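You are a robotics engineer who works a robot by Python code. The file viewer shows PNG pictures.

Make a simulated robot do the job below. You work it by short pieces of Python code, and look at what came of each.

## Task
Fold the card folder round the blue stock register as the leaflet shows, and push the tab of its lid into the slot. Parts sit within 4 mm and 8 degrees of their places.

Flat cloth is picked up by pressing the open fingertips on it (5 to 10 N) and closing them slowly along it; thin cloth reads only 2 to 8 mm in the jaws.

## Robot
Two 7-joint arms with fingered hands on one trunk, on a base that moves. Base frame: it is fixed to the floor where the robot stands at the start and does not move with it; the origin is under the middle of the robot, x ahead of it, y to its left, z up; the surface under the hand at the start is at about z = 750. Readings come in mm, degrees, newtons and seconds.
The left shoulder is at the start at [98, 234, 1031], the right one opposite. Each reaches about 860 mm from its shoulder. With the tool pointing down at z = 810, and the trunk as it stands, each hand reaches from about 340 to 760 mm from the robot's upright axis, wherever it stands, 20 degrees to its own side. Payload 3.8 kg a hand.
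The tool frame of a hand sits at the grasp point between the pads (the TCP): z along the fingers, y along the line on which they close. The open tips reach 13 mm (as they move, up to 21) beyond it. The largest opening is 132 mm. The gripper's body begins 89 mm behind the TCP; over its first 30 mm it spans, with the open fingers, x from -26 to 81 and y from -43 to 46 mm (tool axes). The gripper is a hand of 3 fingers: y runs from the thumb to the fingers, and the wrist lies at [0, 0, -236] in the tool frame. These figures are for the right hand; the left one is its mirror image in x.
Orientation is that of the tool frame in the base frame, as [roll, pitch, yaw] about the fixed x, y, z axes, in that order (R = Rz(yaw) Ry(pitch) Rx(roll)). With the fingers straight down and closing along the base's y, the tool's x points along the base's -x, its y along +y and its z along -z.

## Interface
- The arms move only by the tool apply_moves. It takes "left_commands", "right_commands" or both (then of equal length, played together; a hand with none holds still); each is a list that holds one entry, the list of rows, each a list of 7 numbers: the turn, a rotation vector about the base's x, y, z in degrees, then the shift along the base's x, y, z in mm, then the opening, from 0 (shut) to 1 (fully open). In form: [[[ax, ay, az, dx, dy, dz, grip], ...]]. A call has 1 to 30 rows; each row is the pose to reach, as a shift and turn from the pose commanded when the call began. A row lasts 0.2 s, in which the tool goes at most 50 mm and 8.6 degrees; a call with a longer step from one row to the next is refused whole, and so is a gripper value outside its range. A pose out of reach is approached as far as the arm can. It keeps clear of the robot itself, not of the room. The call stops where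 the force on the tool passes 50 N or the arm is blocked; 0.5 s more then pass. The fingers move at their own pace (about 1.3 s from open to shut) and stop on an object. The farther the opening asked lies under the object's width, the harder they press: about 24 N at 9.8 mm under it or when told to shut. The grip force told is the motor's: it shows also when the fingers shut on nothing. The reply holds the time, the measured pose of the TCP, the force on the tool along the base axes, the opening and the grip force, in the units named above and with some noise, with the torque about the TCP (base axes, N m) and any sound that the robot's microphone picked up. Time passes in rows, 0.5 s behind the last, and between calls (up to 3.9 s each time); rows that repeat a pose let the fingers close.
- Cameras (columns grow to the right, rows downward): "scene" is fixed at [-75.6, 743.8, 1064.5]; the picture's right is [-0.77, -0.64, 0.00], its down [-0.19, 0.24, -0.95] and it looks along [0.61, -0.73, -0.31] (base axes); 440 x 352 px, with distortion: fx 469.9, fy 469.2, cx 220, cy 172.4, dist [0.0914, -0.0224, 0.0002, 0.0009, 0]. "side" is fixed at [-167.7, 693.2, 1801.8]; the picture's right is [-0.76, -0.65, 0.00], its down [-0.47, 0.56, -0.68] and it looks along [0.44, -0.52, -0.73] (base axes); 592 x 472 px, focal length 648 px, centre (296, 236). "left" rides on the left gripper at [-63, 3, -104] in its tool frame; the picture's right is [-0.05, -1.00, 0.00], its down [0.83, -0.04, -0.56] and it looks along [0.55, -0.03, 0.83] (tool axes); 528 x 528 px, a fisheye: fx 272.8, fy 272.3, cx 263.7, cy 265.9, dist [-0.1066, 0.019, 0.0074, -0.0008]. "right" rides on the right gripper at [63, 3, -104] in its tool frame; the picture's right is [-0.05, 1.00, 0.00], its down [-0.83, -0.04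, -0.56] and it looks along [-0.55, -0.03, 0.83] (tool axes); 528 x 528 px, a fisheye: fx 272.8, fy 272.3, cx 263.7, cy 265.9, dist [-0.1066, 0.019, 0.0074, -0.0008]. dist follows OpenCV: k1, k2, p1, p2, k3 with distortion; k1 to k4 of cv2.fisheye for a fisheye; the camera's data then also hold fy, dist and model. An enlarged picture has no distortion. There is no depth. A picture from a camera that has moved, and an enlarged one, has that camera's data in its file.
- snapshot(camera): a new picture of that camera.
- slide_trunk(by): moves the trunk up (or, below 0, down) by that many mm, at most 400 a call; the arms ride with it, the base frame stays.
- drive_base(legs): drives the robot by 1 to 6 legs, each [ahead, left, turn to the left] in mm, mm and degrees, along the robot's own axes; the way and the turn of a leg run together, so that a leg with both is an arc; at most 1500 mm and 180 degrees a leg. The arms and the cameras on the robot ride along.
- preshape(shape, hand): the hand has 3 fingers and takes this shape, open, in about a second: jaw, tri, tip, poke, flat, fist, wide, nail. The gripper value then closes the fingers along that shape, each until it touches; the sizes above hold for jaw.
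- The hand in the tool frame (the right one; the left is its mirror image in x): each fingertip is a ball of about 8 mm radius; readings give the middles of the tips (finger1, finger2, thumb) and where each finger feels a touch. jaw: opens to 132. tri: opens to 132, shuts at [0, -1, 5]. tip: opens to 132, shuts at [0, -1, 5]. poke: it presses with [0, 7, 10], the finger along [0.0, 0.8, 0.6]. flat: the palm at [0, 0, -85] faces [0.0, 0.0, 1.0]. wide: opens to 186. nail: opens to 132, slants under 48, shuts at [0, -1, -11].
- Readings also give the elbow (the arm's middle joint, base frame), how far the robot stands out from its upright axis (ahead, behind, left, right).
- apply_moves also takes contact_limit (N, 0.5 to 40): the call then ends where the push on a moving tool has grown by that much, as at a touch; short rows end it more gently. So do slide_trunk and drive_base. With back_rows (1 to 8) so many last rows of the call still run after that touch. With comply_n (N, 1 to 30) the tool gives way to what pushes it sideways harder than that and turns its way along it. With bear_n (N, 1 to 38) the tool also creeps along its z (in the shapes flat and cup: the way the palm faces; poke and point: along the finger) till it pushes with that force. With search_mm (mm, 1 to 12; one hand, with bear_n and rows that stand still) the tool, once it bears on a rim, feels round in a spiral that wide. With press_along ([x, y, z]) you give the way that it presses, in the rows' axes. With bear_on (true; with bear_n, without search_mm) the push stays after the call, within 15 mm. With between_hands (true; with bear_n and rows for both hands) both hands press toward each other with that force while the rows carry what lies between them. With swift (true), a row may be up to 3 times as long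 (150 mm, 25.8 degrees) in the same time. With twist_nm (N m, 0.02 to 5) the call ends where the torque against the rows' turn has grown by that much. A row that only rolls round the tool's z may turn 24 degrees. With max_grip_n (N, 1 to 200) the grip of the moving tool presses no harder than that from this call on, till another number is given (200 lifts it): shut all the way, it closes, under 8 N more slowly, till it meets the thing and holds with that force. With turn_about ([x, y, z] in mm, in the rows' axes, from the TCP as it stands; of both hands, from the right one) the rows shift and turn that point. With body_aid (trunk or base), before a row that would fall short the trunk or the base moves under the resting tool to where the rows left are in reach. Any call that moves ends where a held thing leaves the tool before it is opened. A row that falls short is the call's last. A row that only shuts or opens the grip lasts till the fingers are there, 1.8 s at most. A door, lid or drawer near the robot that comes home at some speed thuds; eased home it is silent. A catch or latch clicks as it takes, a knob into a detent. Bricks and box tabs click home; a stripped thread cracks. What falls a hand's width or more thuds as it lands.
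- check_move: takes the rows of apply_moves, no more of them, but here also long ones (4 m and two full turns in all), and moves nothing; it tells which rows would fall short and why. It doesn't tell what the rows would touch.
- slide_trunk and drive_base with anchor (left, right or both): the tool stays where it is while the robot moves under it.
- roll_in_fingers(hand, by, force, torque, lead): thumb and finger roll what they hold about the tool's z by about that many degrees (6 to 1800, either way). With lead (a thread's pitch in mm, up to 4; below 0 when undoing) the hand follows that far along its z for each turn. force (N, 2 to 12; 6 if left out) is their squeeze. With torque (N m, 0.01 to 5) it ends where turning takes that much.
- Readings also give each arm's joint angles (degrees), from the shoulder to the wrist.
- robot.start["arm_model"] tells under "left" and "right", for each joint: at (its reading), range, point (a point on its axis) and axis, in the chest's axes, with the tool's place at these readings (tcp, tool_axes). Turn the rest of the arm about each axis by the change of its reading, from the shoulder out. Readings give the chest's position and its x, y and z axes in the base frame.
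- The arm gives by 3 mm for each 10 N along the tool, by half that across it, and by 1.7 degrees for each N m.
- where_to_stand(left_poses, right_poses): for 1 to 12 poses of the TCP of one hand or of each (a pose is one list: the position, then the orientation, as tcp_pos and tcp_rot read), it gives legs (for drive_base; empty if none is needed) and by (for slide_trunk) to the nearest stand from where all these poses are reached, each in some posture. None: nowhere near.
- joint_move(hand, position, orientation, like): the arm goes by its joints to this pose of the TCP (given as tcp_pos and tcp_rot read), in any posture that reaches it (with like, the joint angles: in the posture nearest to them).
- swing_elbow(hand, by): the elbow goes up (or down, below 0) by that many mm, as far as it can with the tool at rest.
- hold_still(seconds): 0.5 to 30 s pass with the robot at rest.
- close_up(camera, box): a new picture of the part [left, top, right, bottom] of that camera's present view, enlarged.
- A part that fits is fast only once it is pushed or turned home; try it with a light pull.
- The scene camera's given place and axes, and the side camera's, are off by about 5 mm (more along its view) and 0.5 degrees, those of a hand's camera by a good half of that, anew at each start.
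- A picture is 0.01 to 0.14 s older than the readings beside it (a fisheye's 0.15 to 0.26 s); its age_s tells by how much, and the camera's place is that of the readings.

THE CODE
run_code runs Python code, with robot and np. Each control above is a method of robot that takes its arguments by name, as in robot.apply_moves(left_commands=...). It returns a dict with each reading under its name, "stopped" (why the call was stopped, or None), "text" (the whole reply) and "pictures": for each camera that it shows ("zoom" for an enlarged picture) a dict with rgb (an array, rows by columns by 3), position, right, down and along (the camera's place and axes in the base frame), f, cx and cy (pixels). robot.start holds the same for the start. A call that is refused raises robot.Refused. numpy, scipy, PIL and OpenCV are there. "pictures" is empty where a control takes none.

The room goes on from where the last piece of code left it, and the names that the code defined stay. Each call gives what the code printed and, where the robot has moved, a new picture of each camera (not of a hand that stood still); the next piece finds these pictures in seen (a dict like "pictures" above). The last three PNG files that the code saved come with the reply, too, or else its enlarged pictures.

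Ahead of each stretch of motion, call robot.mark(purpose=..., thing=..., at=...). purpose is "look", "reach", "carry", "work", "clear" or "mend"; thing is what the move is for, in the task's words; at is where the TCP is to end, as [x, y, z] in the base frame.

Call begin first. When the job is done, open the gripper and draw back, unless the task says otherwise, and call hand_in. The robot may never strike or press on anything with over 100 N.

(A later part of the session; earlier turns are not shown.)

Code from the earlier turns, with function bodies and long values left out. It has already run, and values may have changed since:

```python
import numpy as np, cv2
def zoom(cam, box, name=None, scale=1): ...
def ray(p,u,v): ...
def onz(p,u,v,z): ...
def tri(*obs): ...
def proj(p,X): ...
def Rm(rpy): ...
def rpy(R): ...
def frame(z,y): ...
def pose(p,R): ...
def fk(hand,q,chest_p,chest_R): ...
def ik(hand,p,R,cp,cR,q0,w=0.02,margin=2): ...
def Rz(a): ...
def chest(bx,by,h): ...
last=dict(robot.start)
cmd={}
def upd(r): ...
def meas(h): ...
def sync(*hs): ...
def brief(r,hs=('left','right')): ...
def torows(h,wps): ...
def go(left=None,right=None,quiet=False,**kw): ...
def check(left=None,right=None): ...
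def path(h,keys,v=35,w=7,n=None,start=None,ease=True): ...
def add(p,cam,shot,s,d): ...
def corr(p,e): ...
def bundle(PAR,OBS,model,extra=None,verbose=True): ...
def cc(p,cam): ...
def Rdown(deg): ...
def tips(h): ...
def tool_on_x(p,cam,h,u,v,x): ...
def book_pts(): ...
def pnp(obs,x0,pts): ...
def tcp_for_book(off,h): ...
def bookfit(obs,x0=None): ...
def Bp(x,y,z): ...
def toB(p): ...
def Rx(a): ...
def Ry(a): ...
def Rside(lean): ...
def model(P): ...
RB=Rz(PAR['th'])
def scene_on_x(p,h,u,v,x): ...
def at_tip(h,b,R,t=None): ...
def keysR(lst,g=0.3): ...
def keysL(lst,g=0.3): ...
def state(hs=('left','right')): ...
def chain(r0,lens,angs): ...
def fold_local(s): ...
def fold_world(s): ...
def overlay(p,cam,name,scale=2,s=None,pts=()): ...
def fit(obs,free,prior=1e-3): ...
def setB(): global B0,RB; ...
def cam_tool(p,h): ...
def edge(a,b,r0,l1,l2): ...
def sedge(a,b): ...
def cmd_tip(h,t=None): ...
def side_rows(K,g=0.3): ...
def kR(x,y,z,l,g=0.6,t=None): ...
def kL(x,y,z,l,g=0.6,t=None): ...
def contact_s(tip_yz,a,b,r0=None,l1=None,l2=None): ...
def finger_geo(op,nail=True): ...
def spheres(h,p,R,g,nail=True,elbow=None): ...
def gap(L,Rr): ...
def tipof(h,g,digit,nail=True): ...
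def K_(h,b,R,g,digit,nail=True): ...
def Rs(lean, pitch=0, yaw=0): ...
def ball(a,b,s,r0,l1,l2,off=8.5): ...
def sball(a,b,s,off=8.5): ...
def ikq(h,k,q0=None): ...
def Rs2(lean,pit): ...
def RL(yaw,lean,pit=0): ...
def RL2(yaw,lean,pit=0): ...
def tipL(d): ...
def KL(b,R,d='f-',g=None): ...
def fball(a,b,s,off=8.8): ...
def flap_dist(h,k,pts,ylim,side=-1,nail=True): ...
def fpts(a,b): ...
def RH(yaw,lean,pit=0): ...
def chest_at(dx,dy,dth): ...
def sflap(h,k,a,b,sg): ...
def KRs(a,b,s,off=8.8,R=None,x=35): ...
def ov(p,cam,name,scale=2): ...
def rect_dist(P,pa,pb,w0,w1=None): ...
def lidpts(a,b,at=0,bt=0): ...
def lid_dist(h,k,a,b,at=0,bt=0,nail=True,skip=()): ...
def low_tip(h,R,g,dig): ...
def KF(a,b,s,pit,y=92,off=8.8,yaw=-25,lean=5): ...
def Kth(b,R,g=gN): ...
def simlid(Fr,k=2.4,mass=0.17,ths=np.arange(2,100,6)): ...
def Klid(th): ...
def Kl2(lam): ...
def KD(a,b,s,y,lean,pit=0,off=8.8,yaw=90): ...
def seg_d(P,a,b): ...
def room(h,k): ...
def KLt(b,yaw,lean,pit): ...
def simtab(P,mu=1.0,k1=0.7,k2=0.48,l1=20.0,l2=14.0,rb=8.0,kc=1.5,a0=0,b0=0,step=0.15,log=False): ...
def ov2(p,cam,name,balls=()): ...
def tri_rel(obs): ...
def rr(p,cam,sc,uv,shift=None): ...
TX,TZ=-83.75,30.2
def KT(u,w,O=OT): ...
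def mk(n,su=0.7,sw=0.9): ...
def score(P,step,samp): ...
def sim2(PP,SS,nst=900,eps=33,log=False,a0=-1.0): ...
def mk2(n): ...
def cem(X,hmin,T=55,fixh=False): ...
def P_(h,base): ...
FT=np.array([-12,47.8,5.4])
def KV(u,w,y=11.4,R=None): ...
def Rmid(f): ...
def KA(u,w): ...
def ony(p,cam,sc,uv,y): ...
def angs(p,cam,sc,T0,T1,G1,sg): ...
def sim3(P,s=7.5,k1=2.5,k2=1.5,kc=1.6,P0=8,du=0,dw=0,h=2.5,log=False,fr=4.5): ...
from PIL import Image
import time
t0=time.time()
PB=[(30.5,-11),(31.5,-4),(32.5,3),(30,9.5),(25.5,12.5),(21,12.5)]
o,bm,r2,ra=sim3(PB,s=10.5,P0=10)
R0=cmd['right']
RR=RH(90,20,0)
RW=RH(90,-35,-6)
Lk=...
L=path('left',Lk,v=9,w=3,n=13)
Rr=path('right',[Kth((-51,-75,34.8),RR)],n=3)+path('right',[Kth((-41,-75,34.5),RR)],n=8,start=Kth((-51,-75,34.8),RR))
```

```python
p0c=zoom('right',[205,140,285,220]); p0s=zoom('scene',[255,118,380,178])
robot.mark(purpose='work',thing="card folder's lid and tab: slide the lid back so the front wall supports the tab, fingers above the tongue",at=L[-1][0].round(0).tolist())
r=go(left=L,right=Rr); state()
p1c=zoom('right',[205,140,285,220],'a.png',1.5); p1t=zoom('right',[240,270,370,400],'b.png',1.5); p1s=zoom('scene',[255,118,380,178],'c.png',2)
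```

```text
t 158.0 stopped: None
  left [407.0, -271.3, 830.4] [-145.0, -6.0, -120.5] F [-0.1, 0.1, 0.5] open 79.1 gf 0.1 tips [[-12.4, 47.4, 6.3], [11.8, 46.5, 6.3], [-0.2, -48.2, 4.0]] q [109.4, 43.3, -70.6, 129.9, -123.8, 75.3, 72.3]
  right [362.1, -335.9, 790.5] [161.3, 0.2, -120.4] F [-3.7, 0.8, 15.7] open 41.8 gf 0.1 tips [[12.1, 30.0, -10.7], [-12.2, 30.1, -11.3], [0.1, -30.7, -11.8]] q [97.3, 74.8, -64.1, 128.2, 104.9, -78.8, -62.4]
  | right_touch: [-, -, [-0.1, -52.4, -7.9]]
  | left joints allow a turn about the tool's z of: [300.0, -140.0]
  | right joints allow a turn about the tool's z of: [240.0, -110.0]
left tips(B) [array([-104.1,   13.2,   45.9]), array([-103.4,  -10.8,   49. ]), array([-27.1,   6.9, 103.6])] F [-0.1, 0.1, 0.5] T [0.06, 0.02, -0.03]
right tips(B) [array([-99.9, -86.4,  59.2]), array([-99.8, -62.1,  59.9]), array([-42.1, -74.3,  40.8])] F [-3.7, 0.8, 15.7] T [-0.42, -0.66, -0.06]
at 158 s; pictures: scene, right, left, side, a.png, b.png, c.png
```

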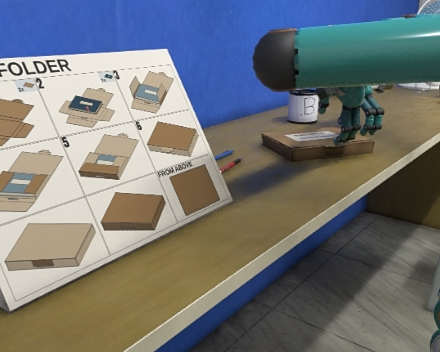

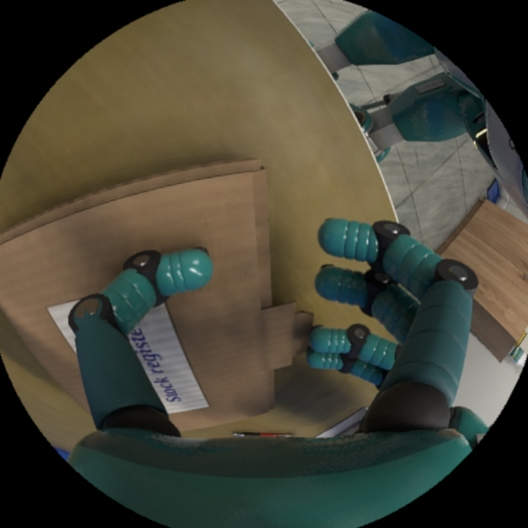

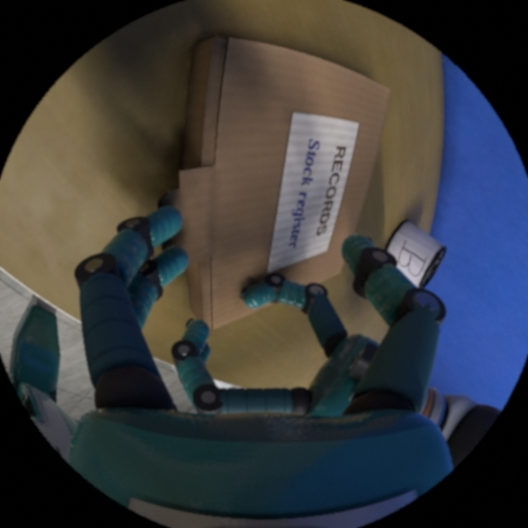

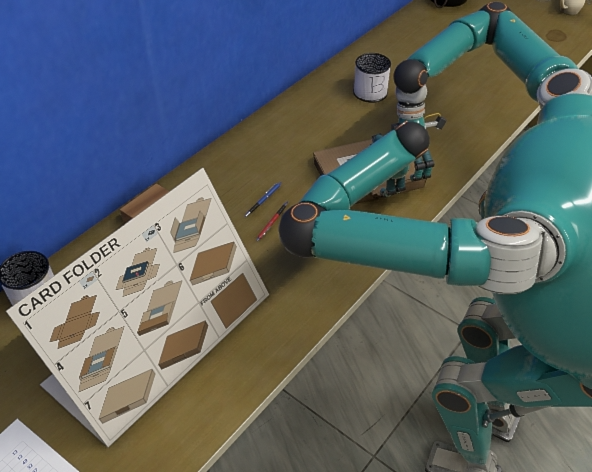

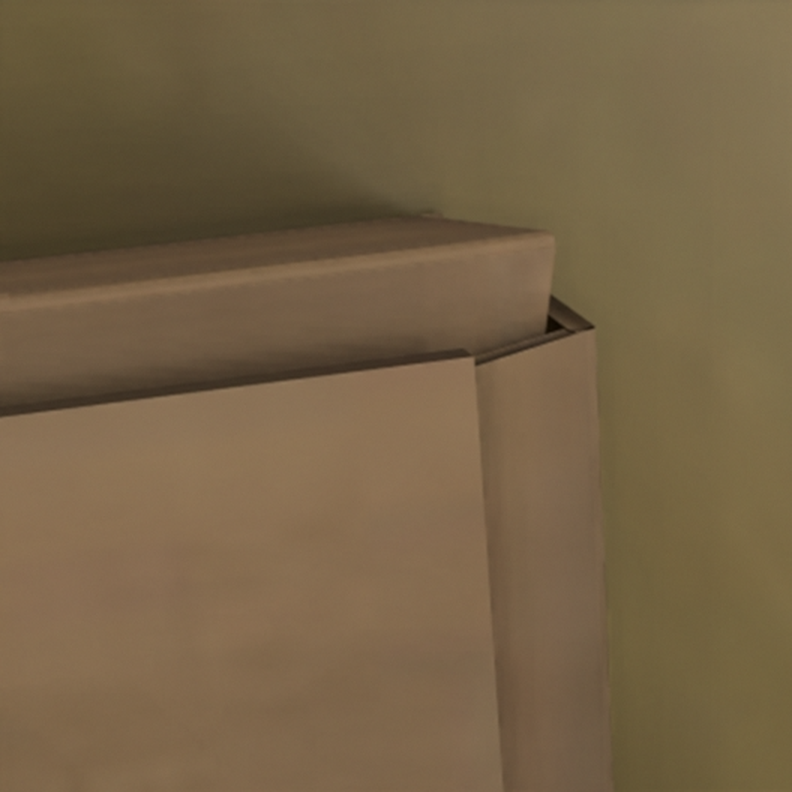

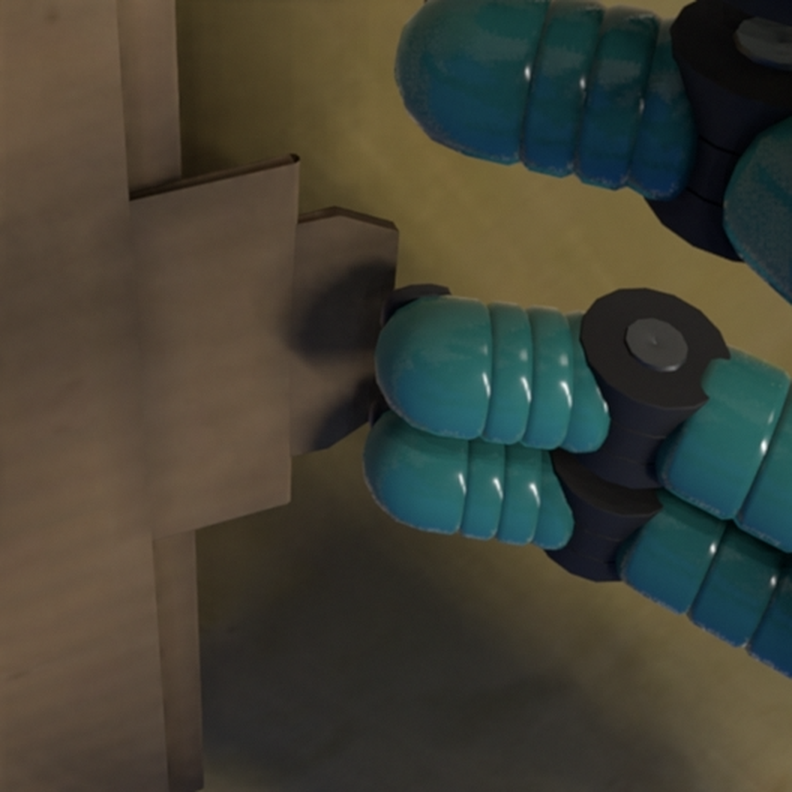

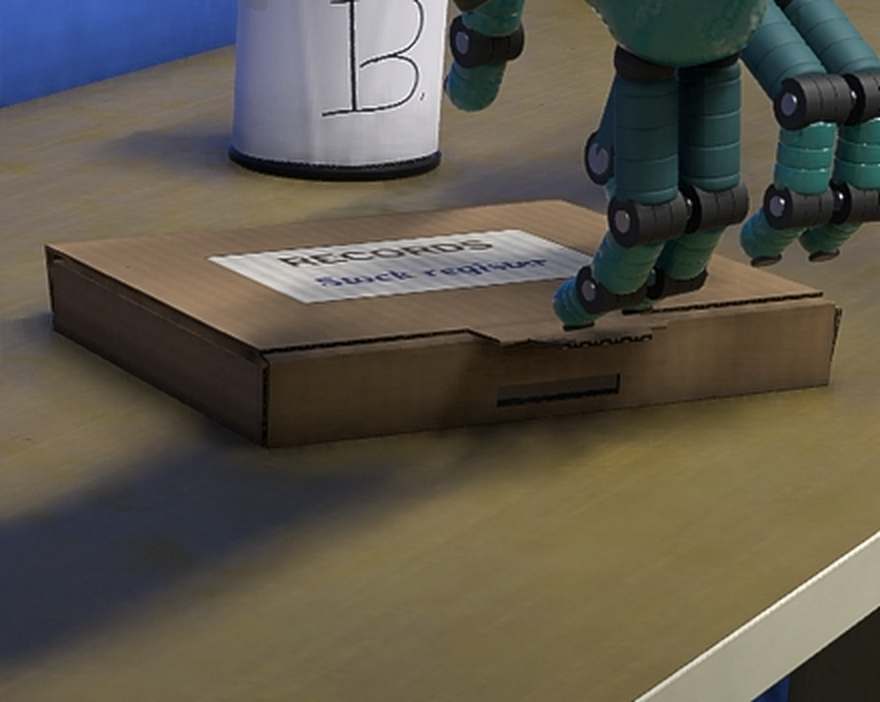

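```python
def pz(p,cam,sc,uv,z):
    o,d,_=rr(p,cam,sc,uv); ob=toB(o); db=d@RB; return (ob+db*(z-ob[2])/db[2]).round(1)
print('lid corner',pz(p1c,'right',1.5,(474,357),31),'flap corner',pz(p1c,'right',1.5,(595,329),29.4), 'side top',pz(p1c,'right',1.5,(555,238),27.5),'side bottom',pz(p1c,'right',1.5,(430,213),0))
for uv,z in [((131,200),31),((181,178),29.4),((298,162),31),((398,231),31),((290,502),31),((153,540),31),((195,533),29.4)]: print(uv,pz(p1t,'right',1.5,uv,z))
angs(p1t,'right',1.5,(131,200),(298,162),(398,231),-1)
print(toB(cmd['right'][0]+RR@np.array([0,-30.2,-12.0])), np.array(last['right_contact_force'])@RB)
```

```text
lid corner [ -74.6 -109.6   31. ] flap corner [ -81.4 -109.8   29.4] side top [ -80.1 -113.8   27.5] side bottom [ -81.1 -110.5    0. ]
(131, 200) [-74.2 -32.   31. ]
(181, 178) [-80.8 -31.7  29.4]
(298, 162) [-94.7 -30.9  31. ]
(398, 231) [-108.6  -14.8   31. ]
(290, 502) [-94.3  33.5  31. ]
(153, 540) [-73.6  31.7  31. ]
(195, 533) [-80.3  35.8  29.4]
[-74.2 -32.   31. ] [-94.1 -32.   32.2] [-107.4  -17.    33. ] alpha -3.3 beta -0.3 len 20.0 13.3
[-41.  -75.   34.5] [-3.6 -1.2 15.7]
at 158 s; pictures: none, as the robot has not moved
```

```python
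LX=-72.3
def KW(u,w,lx=None,y=12.0,R=None): 
    lx=LX if lx is None else lx
    return KV(u+(TX-lx)+0.6,w+0.4,y,RW if R is None else R)
Rr=path('right',[Kth((-38.6,-75,32.5),RR)],n=3)
L=path('left',[KW(30.8,-11),KW(31.5,-4),KW(32.3,3),KW(31.2,6.8)],n=12)
robot.mark(purpose='work',thing="tongue of the lid's tab: bend it down over the front wall's edge",at=L[-1][0].round(0).tolist())
r=go(left=L,right=Rr); state()
p1t=zoom('right',[240,270,370,400],'b.png',1.5); p1s=zoom('scene',[305,123,378,171],'c.png',2); p1l=zoom('left',[110,150,290,330],'a.png',1.5)
```

```text
t 160.9 stopped: None
  left [405.1, -271.5, 806.4] [-145.1, -6.0, -120.5] F [-1.7, 1.3, 1.8] open 80.5 gf 0.2 tips [[-11.9, 48.8, 4.4], [11.3, 46.4, 5.1], [-0.2, -48.2, 4.0]] q [106.7, 42.4, -72.4, 129.5, -127.5, 74.6, 72.4]
  right [364.0, -337.1, 791.2] [161.6, 0.2, -120.6] F [-3.9, 0.0, 19.8] open 41.4 gf 0.1 tips [[12.1, 30.0, -10.7], [-12.2, 30.1, -11.3], [0.1, -30.7, -11.8]] q [97.3, 74.8, -64.2, 128.1, 104.5, -79.0, -62.3]
  | left_touch: [[-12.0, 45.5, 10.5], [11.4, 44.9, 11.7], -]
  | right_touch: [-, -, [-0.4, -53.1, -8.8]]
  | left joints allow a turn about the tool's z of: [320.0, -150.0]
  | right joints allow a turn about the tool's z of: [240.0, -110.0]
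left tips(B) [array([-107.9,   11.7,   22.8]), array([-105.6,  -11.3,   26. ]), array([-28.6,   5.7,  79.5])] F [-1.7, 1.3, 1.8] T [0.07, 0.07, 0.02]
right tips(B) [array([-97.8, -86.4,  59.8]), array([-97.6, -62.1,  60.5]), array([-39.8, -74.5,  41.7])] F [-3.9, 0.0, 19.8] T [-0.54, -0.83, -0.13]
at 161 s; pictures: scene, left, side, b.png, c.png, a.png
```

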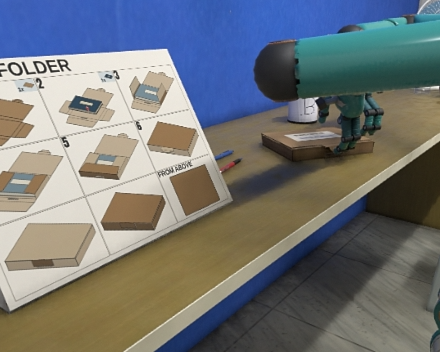

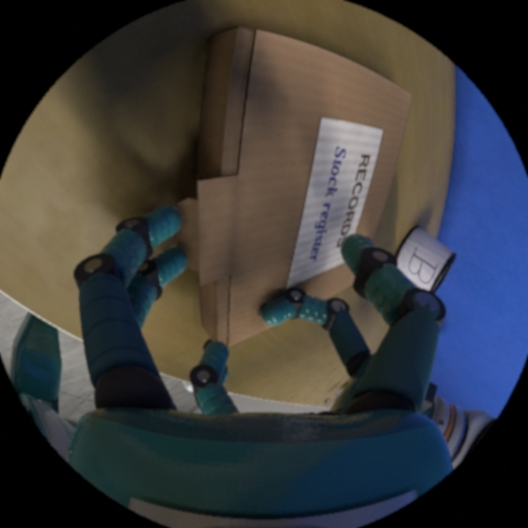

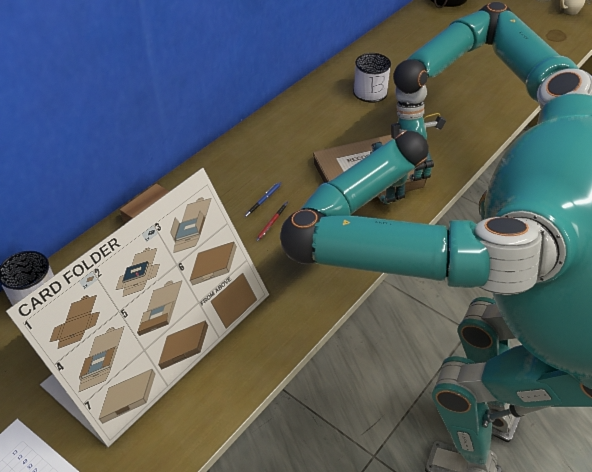

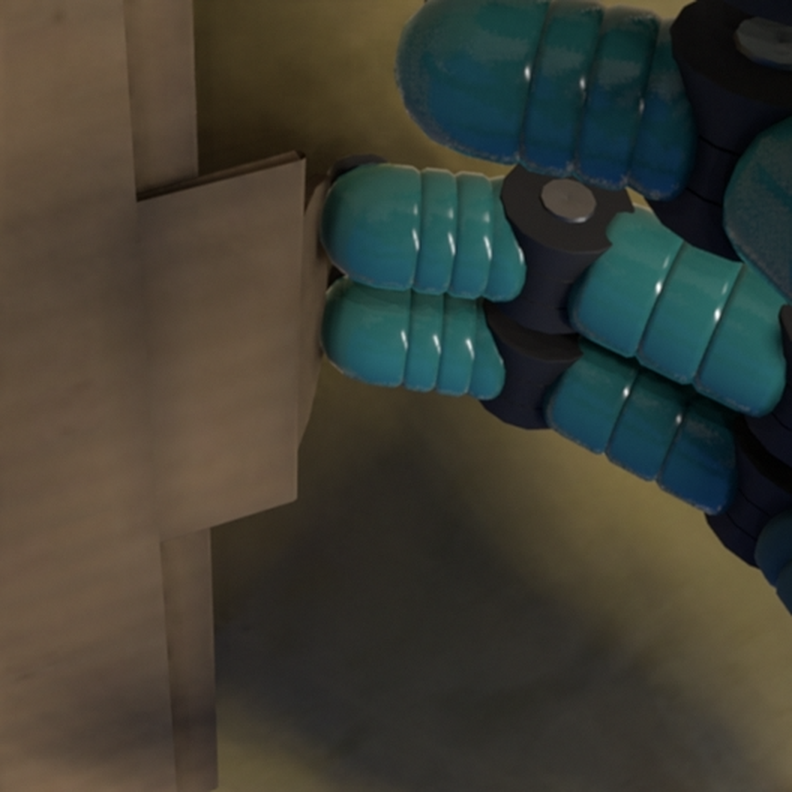

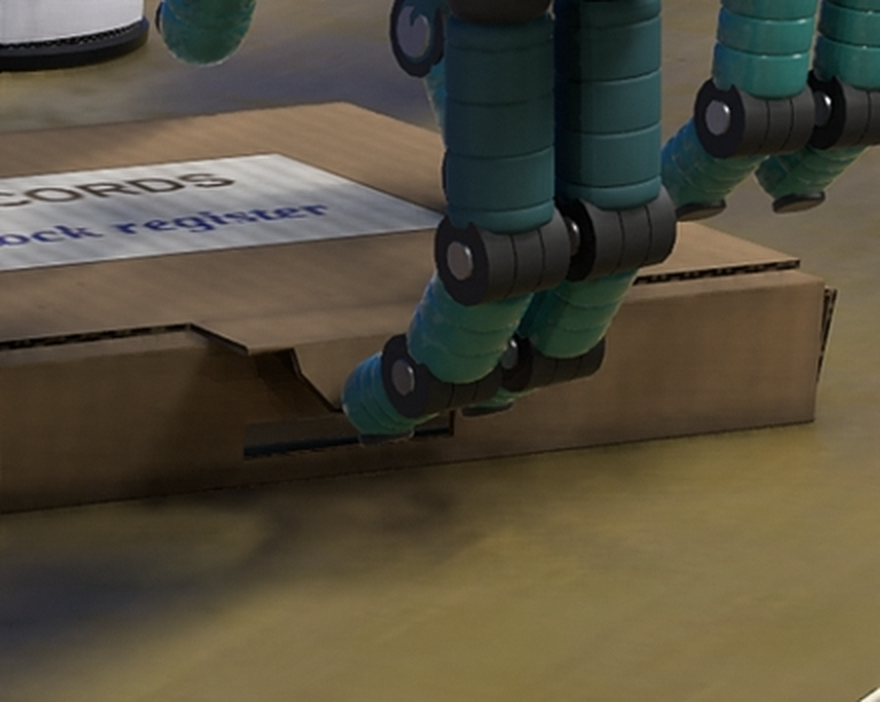

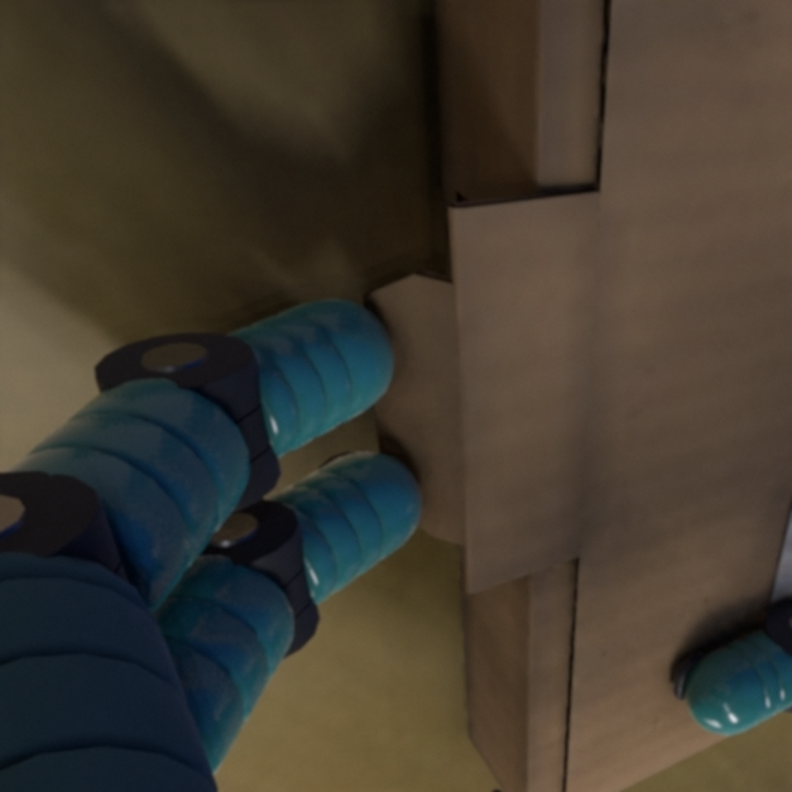

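```python
angs(p1s,'scene',2,(190,325),(246,349),(338,411),1)
angs(p1l,'left',1.5,(599,191),(450,207),(369,294),1)
for uv,z in [((137,202),31),((197,176),29.4),((304,160),31),((297,500),31),((162,542),31)]: print(uv,pz(p1t,'right',1.5,uv,z))
print(np.array(last['left_contact_force'])@RB,np.array(last['right_contact_force'])@RB)
```

```text
[-70.3  32.   30.6] [-90.2  32.   30.7] [-100.    17.    19.4] alpha -0.3 beta 49.1 len 19.9 15.0
[-71.   32.   28.5] [-91.8  32.   27.8] [-99.7  17.   17.2] alpha 1.9 beta 51.5 len 20.9 13.2
(137, 202) [-71.8 -30.6  31. ]
(197, 176) [-79.6 -30.5  29.4]
(304, 160) [-92.4 -30.1  31. ]
(297, 500) [-92.1  34.8  31. ]
(162, 542) [-71.6  34.2  31. ]
[-2.1  0.3  1.8] [-3.4 -2.  19.8]
at 161 s; pictures: none, as the robot has not moved
```

```python
LX=-71.8
L=path('left',[KW(27.8,9),KW(23.8,11.5),KW(20.3,13),KW(17.3,13.4)],n=9)
robot.mark(purpose='work',thing="tongue of the lid's tab: bend it past a right angle",at=L[-1][0].round(0).tolist())
r=go(left=L); state()
p1t=zoom('right',[240,270,370,400],'b.png',1.5); p1s=zoom('scene',[305,123,378,171],'c.png',2); p1l=zoom('left',[110,150,290,330],'a.png',1.5)
print(np.array(last['left_contact_force'])@RB,np.array(last['right_contact_force'])@RB)
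```

```text
t 163.4 stopped: None
  left [418.9, -278.7, 799.8] [-145.1, -6.0, -120.4] F [-1.5, 2.3, -1.3] open 79.2 gf 0.1 tips [[-11.7, 47.1, 5.4], [12.8, 48.6, 5.0], [-0.2, -48.2, 4.0]] q [107.4, 41.2, -73.7, 126.3, -127.8, 72.8, 71.5]
  | left_touch: [[-11.3, 40.2, 4.2], [12.0, 42.3, 4.7], -]
  | right_touch: [-, -, [0.0, -52.9, -9.2]]
  | left joints allow a turn about the tool's z of: [320.0, -150.0]
left tips(B) [array([-90.4,  12.2,  16.4]), array([-91.9, -12.2,  18.4]), array([-13.1,   6.6,  72.9])] F [-1.5, 2.3, -1.3] T [0.06, 0.05, -0.04]
right tips(B) [array([-97.3, -86.5,  59.7]), array([-97.2, -62.2,  60.4]), array([-39.3, -74.5,  41.8])] F [-3.5, -0.6, 20.4] T [-0.53, -0.87, -0.14]
[-2.5  1.2 -1.3] [-2.7 -2.3 20.4]
at 164 s; pictures: scene, left, side, b.png, c.png, a.png
```

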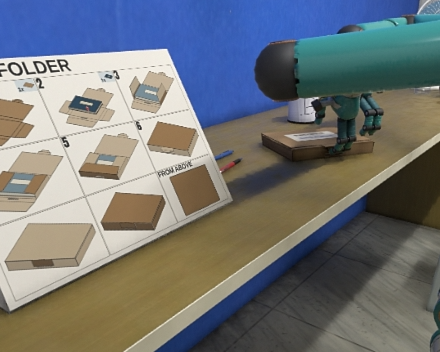

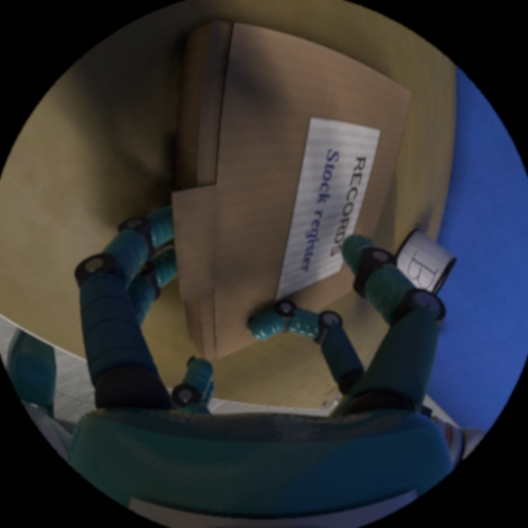

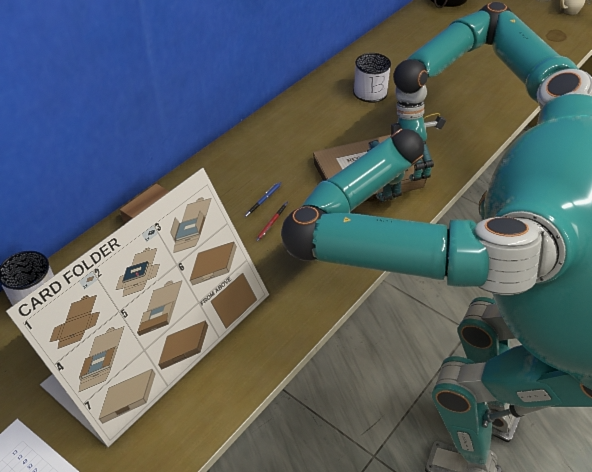

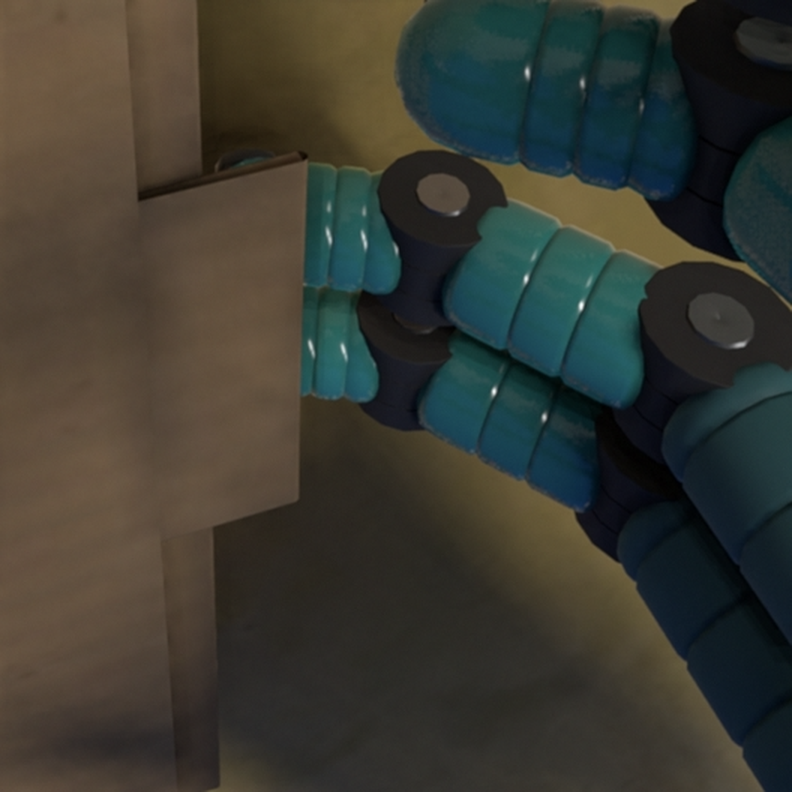

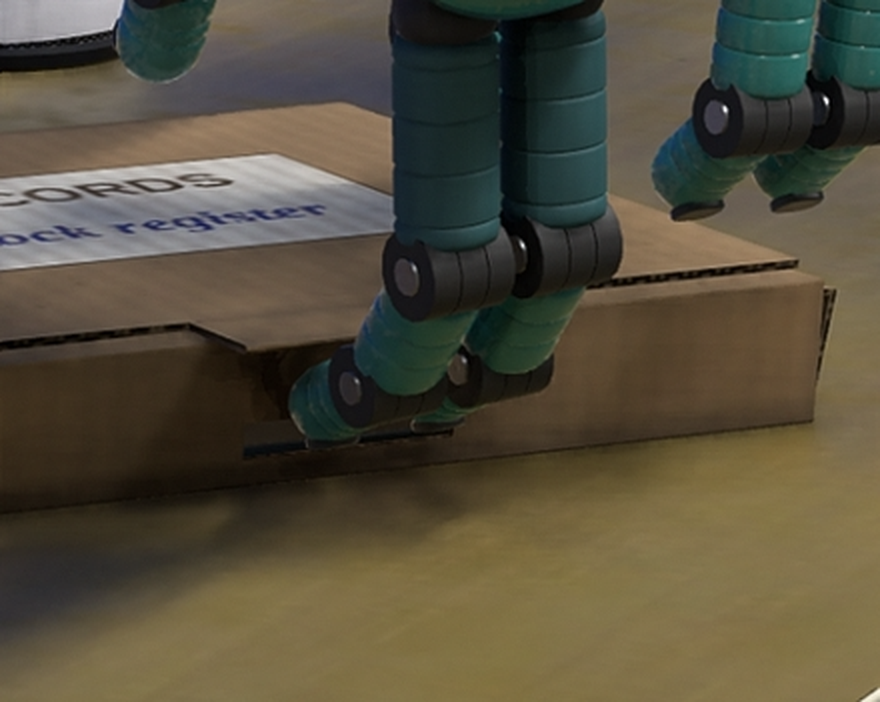

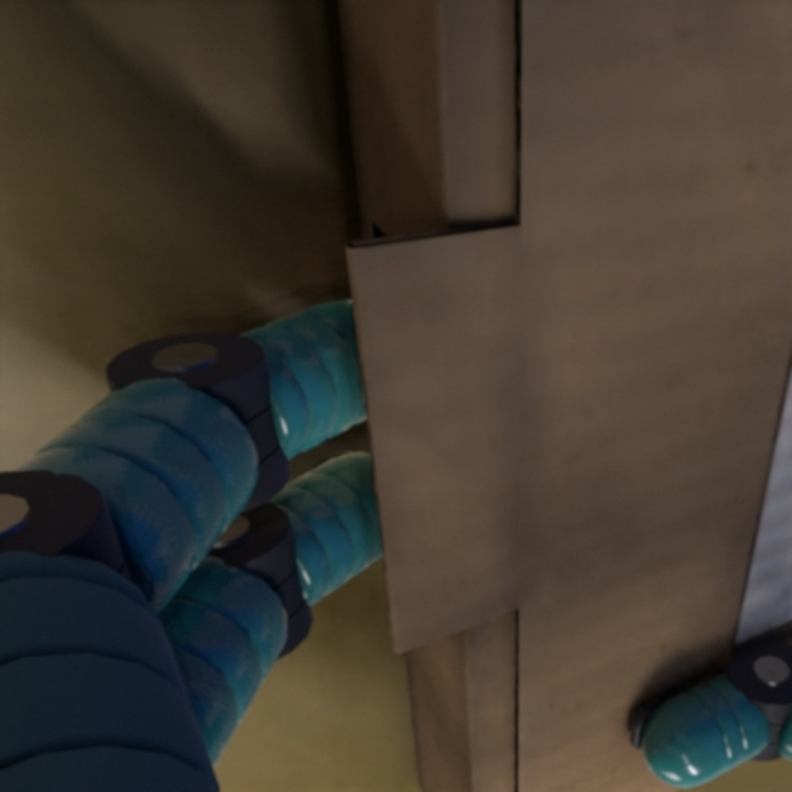

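```python
def enh(cam,box,name,sc=2,n=4,gam=0.5):
    acc=0
    for i in range(n):
        p=zoom(cam,box); acc=acc+p['rgb'].astype(float)
    a=acc/n; a=(np.clip(a/np.percentile(a,99),0,1)**gam*255).astype('uint8')
    im=Image.fromarray(a); im.resize((int(im.width*sc),int(im.height*sc)),Image.LANCZOS).save(name); return p
pe=enh('scene',[318,146,340,163.6],'a.png')
C=cc(pe,'scene')
for be in (120,130,140,150):
    k=np.array([-71.6-20.3,30.2]); e=np.array([-np.cos(np.radians(be)),-np.sin(np.radians(be))])
    print(be,[ (proj(C,Bp(k[0]+e[0]*d,y,k[1]+e[1]*d))*2).round(0) for d,y in ((0,32),(0,22),(6.5,22),(13.6,17))])
print(last['clock'])
```

```text
120 [array([335., 116.]), array([450., 103.]), array([421., 165.]), array([447., 226.])]
130 [array([335., 116.]), array([450., 103.]), array([415., 154.]), array([434., 202.])]
140 [array([335., 116.]), array([450., 103.]), array([410., 141.]), array([423., 176.])]
150 [array([335., 116.]), array([450., 103.]), array([406., 127.]), array([415., 147.])]
163.4
at 164 s; pictures: a.png
```

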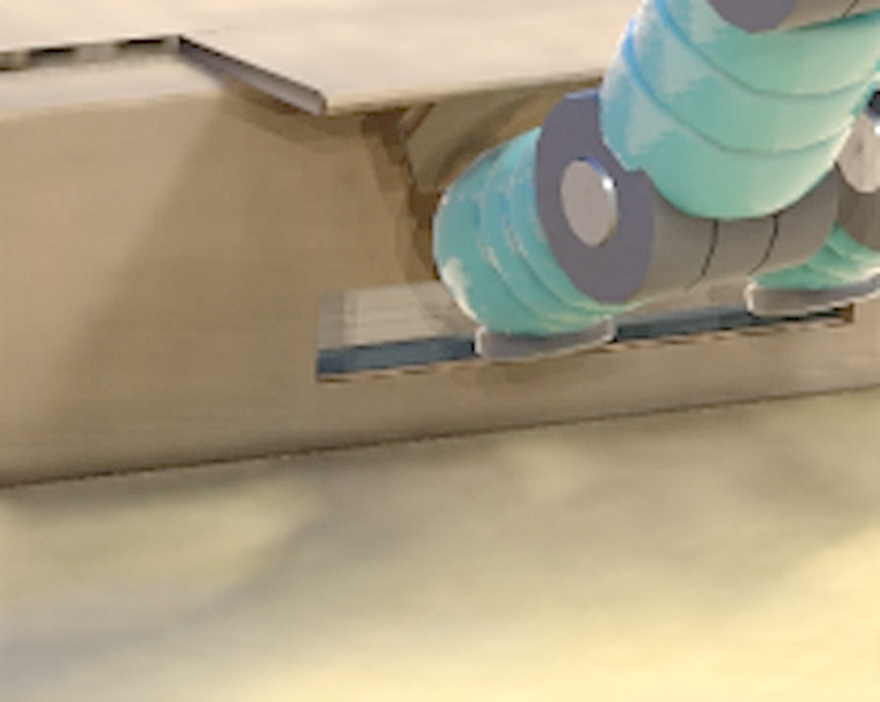

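```python
Rr=path('right',[Kth((-42,-75,37.5),RR),Kth((-54.5,-75,38.5),RR)],n=10)
L=path('left',[KW(33.5,11.5,lx=-83.75)],n=9)
robot.mark(purpose='work',thing="card folder's lid: slide it forward to its place; let the tongue spring back",at=Rr[-1][0].round(0).tolist())
r=go(left=L,right=Rr); state()
p1t=zoom('right',[250,270,380,400],'b.png',1.5); pe=enh('scene',[318,143,352,170.2],'c.png'); p1c=zoom('right',[215,140,295,220],'a.png',1.5)
print(np.array(last['left_contact_force'])@RB,np.array(last['right_contact_force'])@RB)
```

```text
t 166.2 stopped: None
  left [397.0, -264.7, 801.1] [-145.1, -6.0, -120.4] F [0.6, -0.4, -0.5] open 79.2 gf 0.1 tips [[-12.1, 47.9, 5.8], [12.9, 47.1, 6.3], [-0.2, -48.2, 4.0]] q [106.1, 43.7, -73.2, 132.2, -128.9, 74.8, 74.0]
  right [355.2, -331.6, 791.6] [160.9, 0.2, -120.7] F [3.4, -2.3, 10.1] open 46.6 gf 0.1 tips [[12.1, 30.0, -10.7], [-12.2, 30.1, -11.3], [-0.8, -32.1, -9.7]] q [97.6, 73.9, -63.7, 129.4, 104.8, -78.8, -60.2]
  | right_touch: [-, -, [-0.1, -53.7, -8.2]]
  | left joints allow a turn about the tool's z of: [320.0, -140.0]
  | right joints allow a turn about the tool's z of: [240.0, -110.0]
left tips(B) [array([-116.8,   13.5,   16.8]), array([-115.9,  -11.3,   19.5]), array([-39. ,   7.6,  74.2])] F [0.6, -0.4, -0.5] T [0.03, 0.01, 0.0]
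right tips(B) [array([-108. ,  -86.1,   60.5]), array([-107.8,  -61.8,   61.2]), array([-49.6, -73.4,  39.3])] F [3.4, -2.3, 10.1] T [-0.3, -0.51, -0.03]
[ 0.7 -0.  -0.5] [ 4.1 -0.3 10.1]
at 166 s; pictures: scene, right, left, side, b.png, c.png, a.png
```

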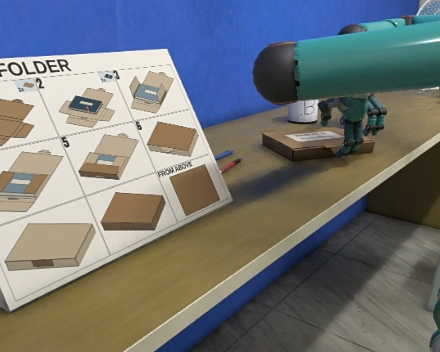

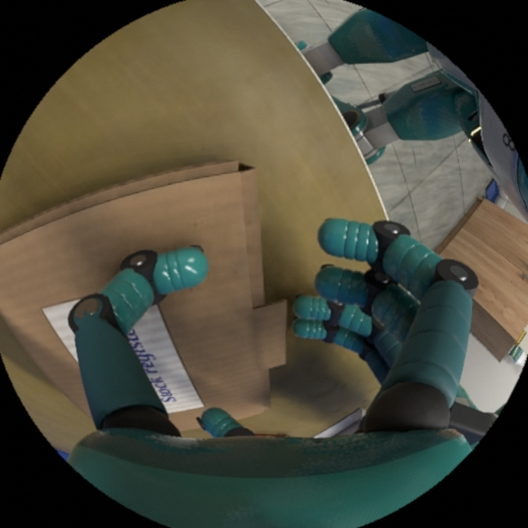

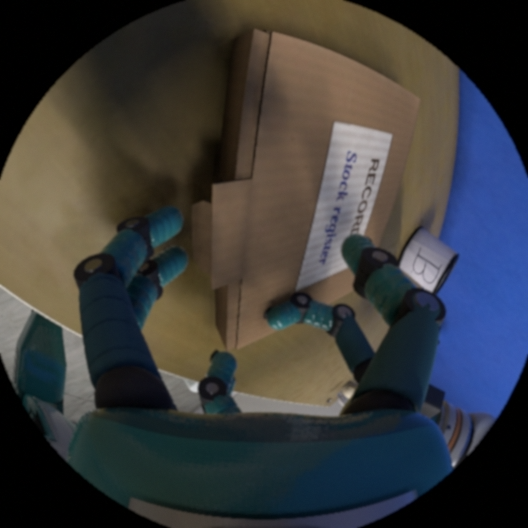

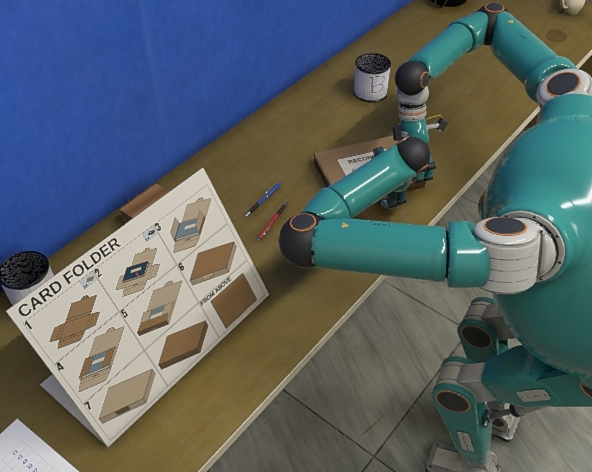

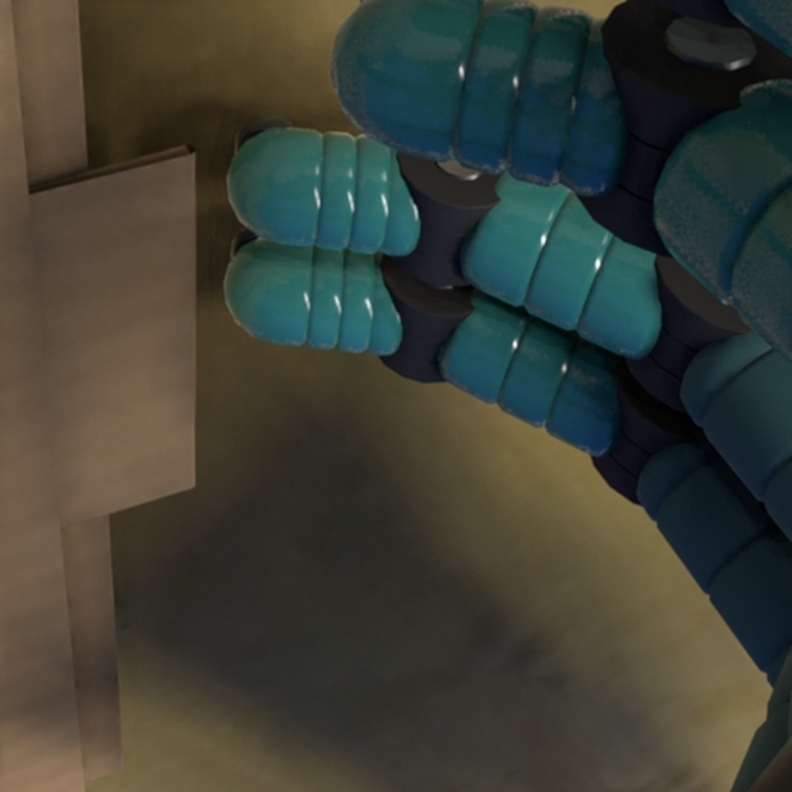

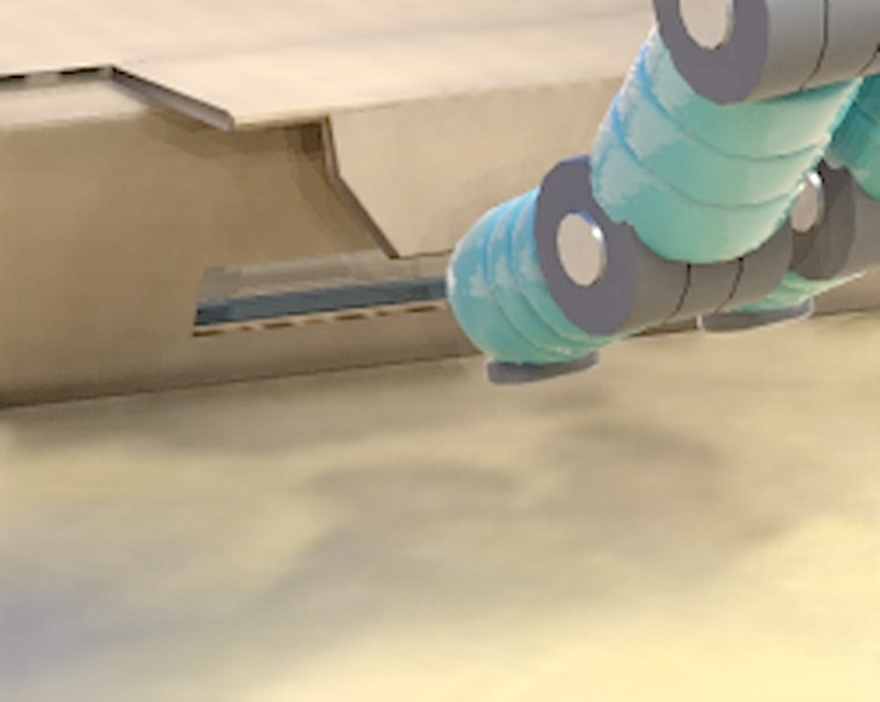

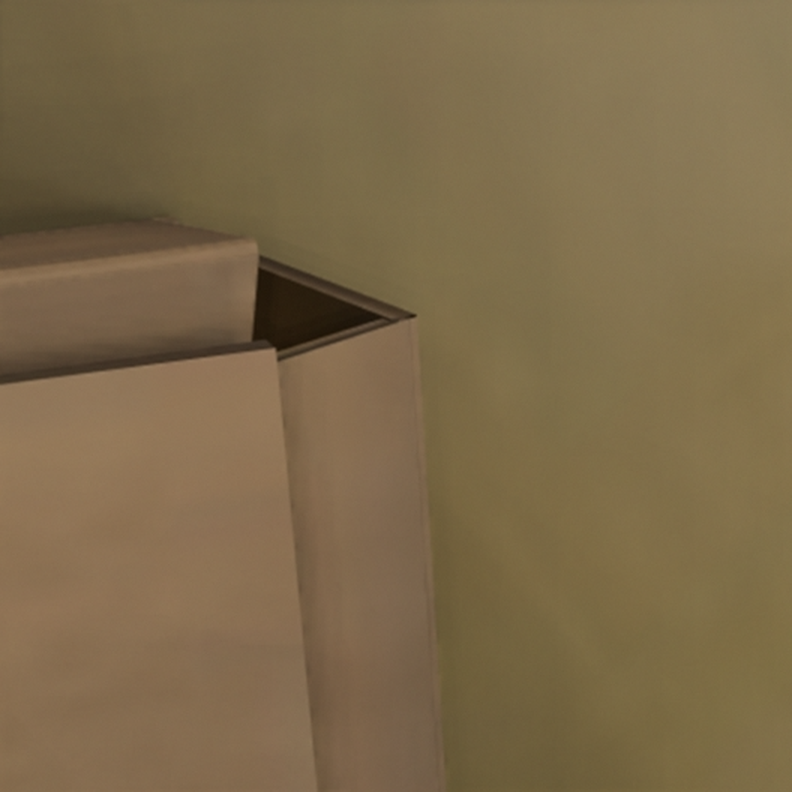

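```python
angs(pe,'scene',2,(113,68),(231,118),(398,256),1)
p1l=zoom('left',[130,150,290,310],'a.png',1.5)
print('lid corner',pz(p1c,'right',1.5,(275,348),30.5),'flap corner',pz(p1c,'right',1.5,(416,318),28.7), 'side top',pz(p1c,'right',1.5,(258,240),27.5),'side bottom',pz(p1c,'right',1.5,(160,220),0))
for uv,z in [((30,194),30.5),((87,168),28.7),((195,153),31),((195,488),31),((62,527),30.5)]: print(uv,pz(p1t,'right',1.5,uv,z))
p1s=zoom('scene',[255,118,380,178],'c.png',2)
```

```text
[-76.9  32.   30.4] [-96.6  32.   30.6] [-102.2   17.    17.6] alpha -0.4 beta 67.2 len 19.7 14.1
lid corner [ -78.7 -109.3   30.5] flap corner [ -86.4 -109.4   28.7] side top [ -79.1 -113.7   27.5] side bottom [ -79.7 -110.     0. ]
(30, 194) [-78.2 -31.7  30.5]
(87, 168) [-85.7 -31.6  28.7]
(195, 153) [-98.4 -31.5  31. ]
(195, 488) [-97.8  32.4  31. ]
(62, 527) [-77.7  31.7  30.5]
at 166 s; pictures: a.png, c.png
```

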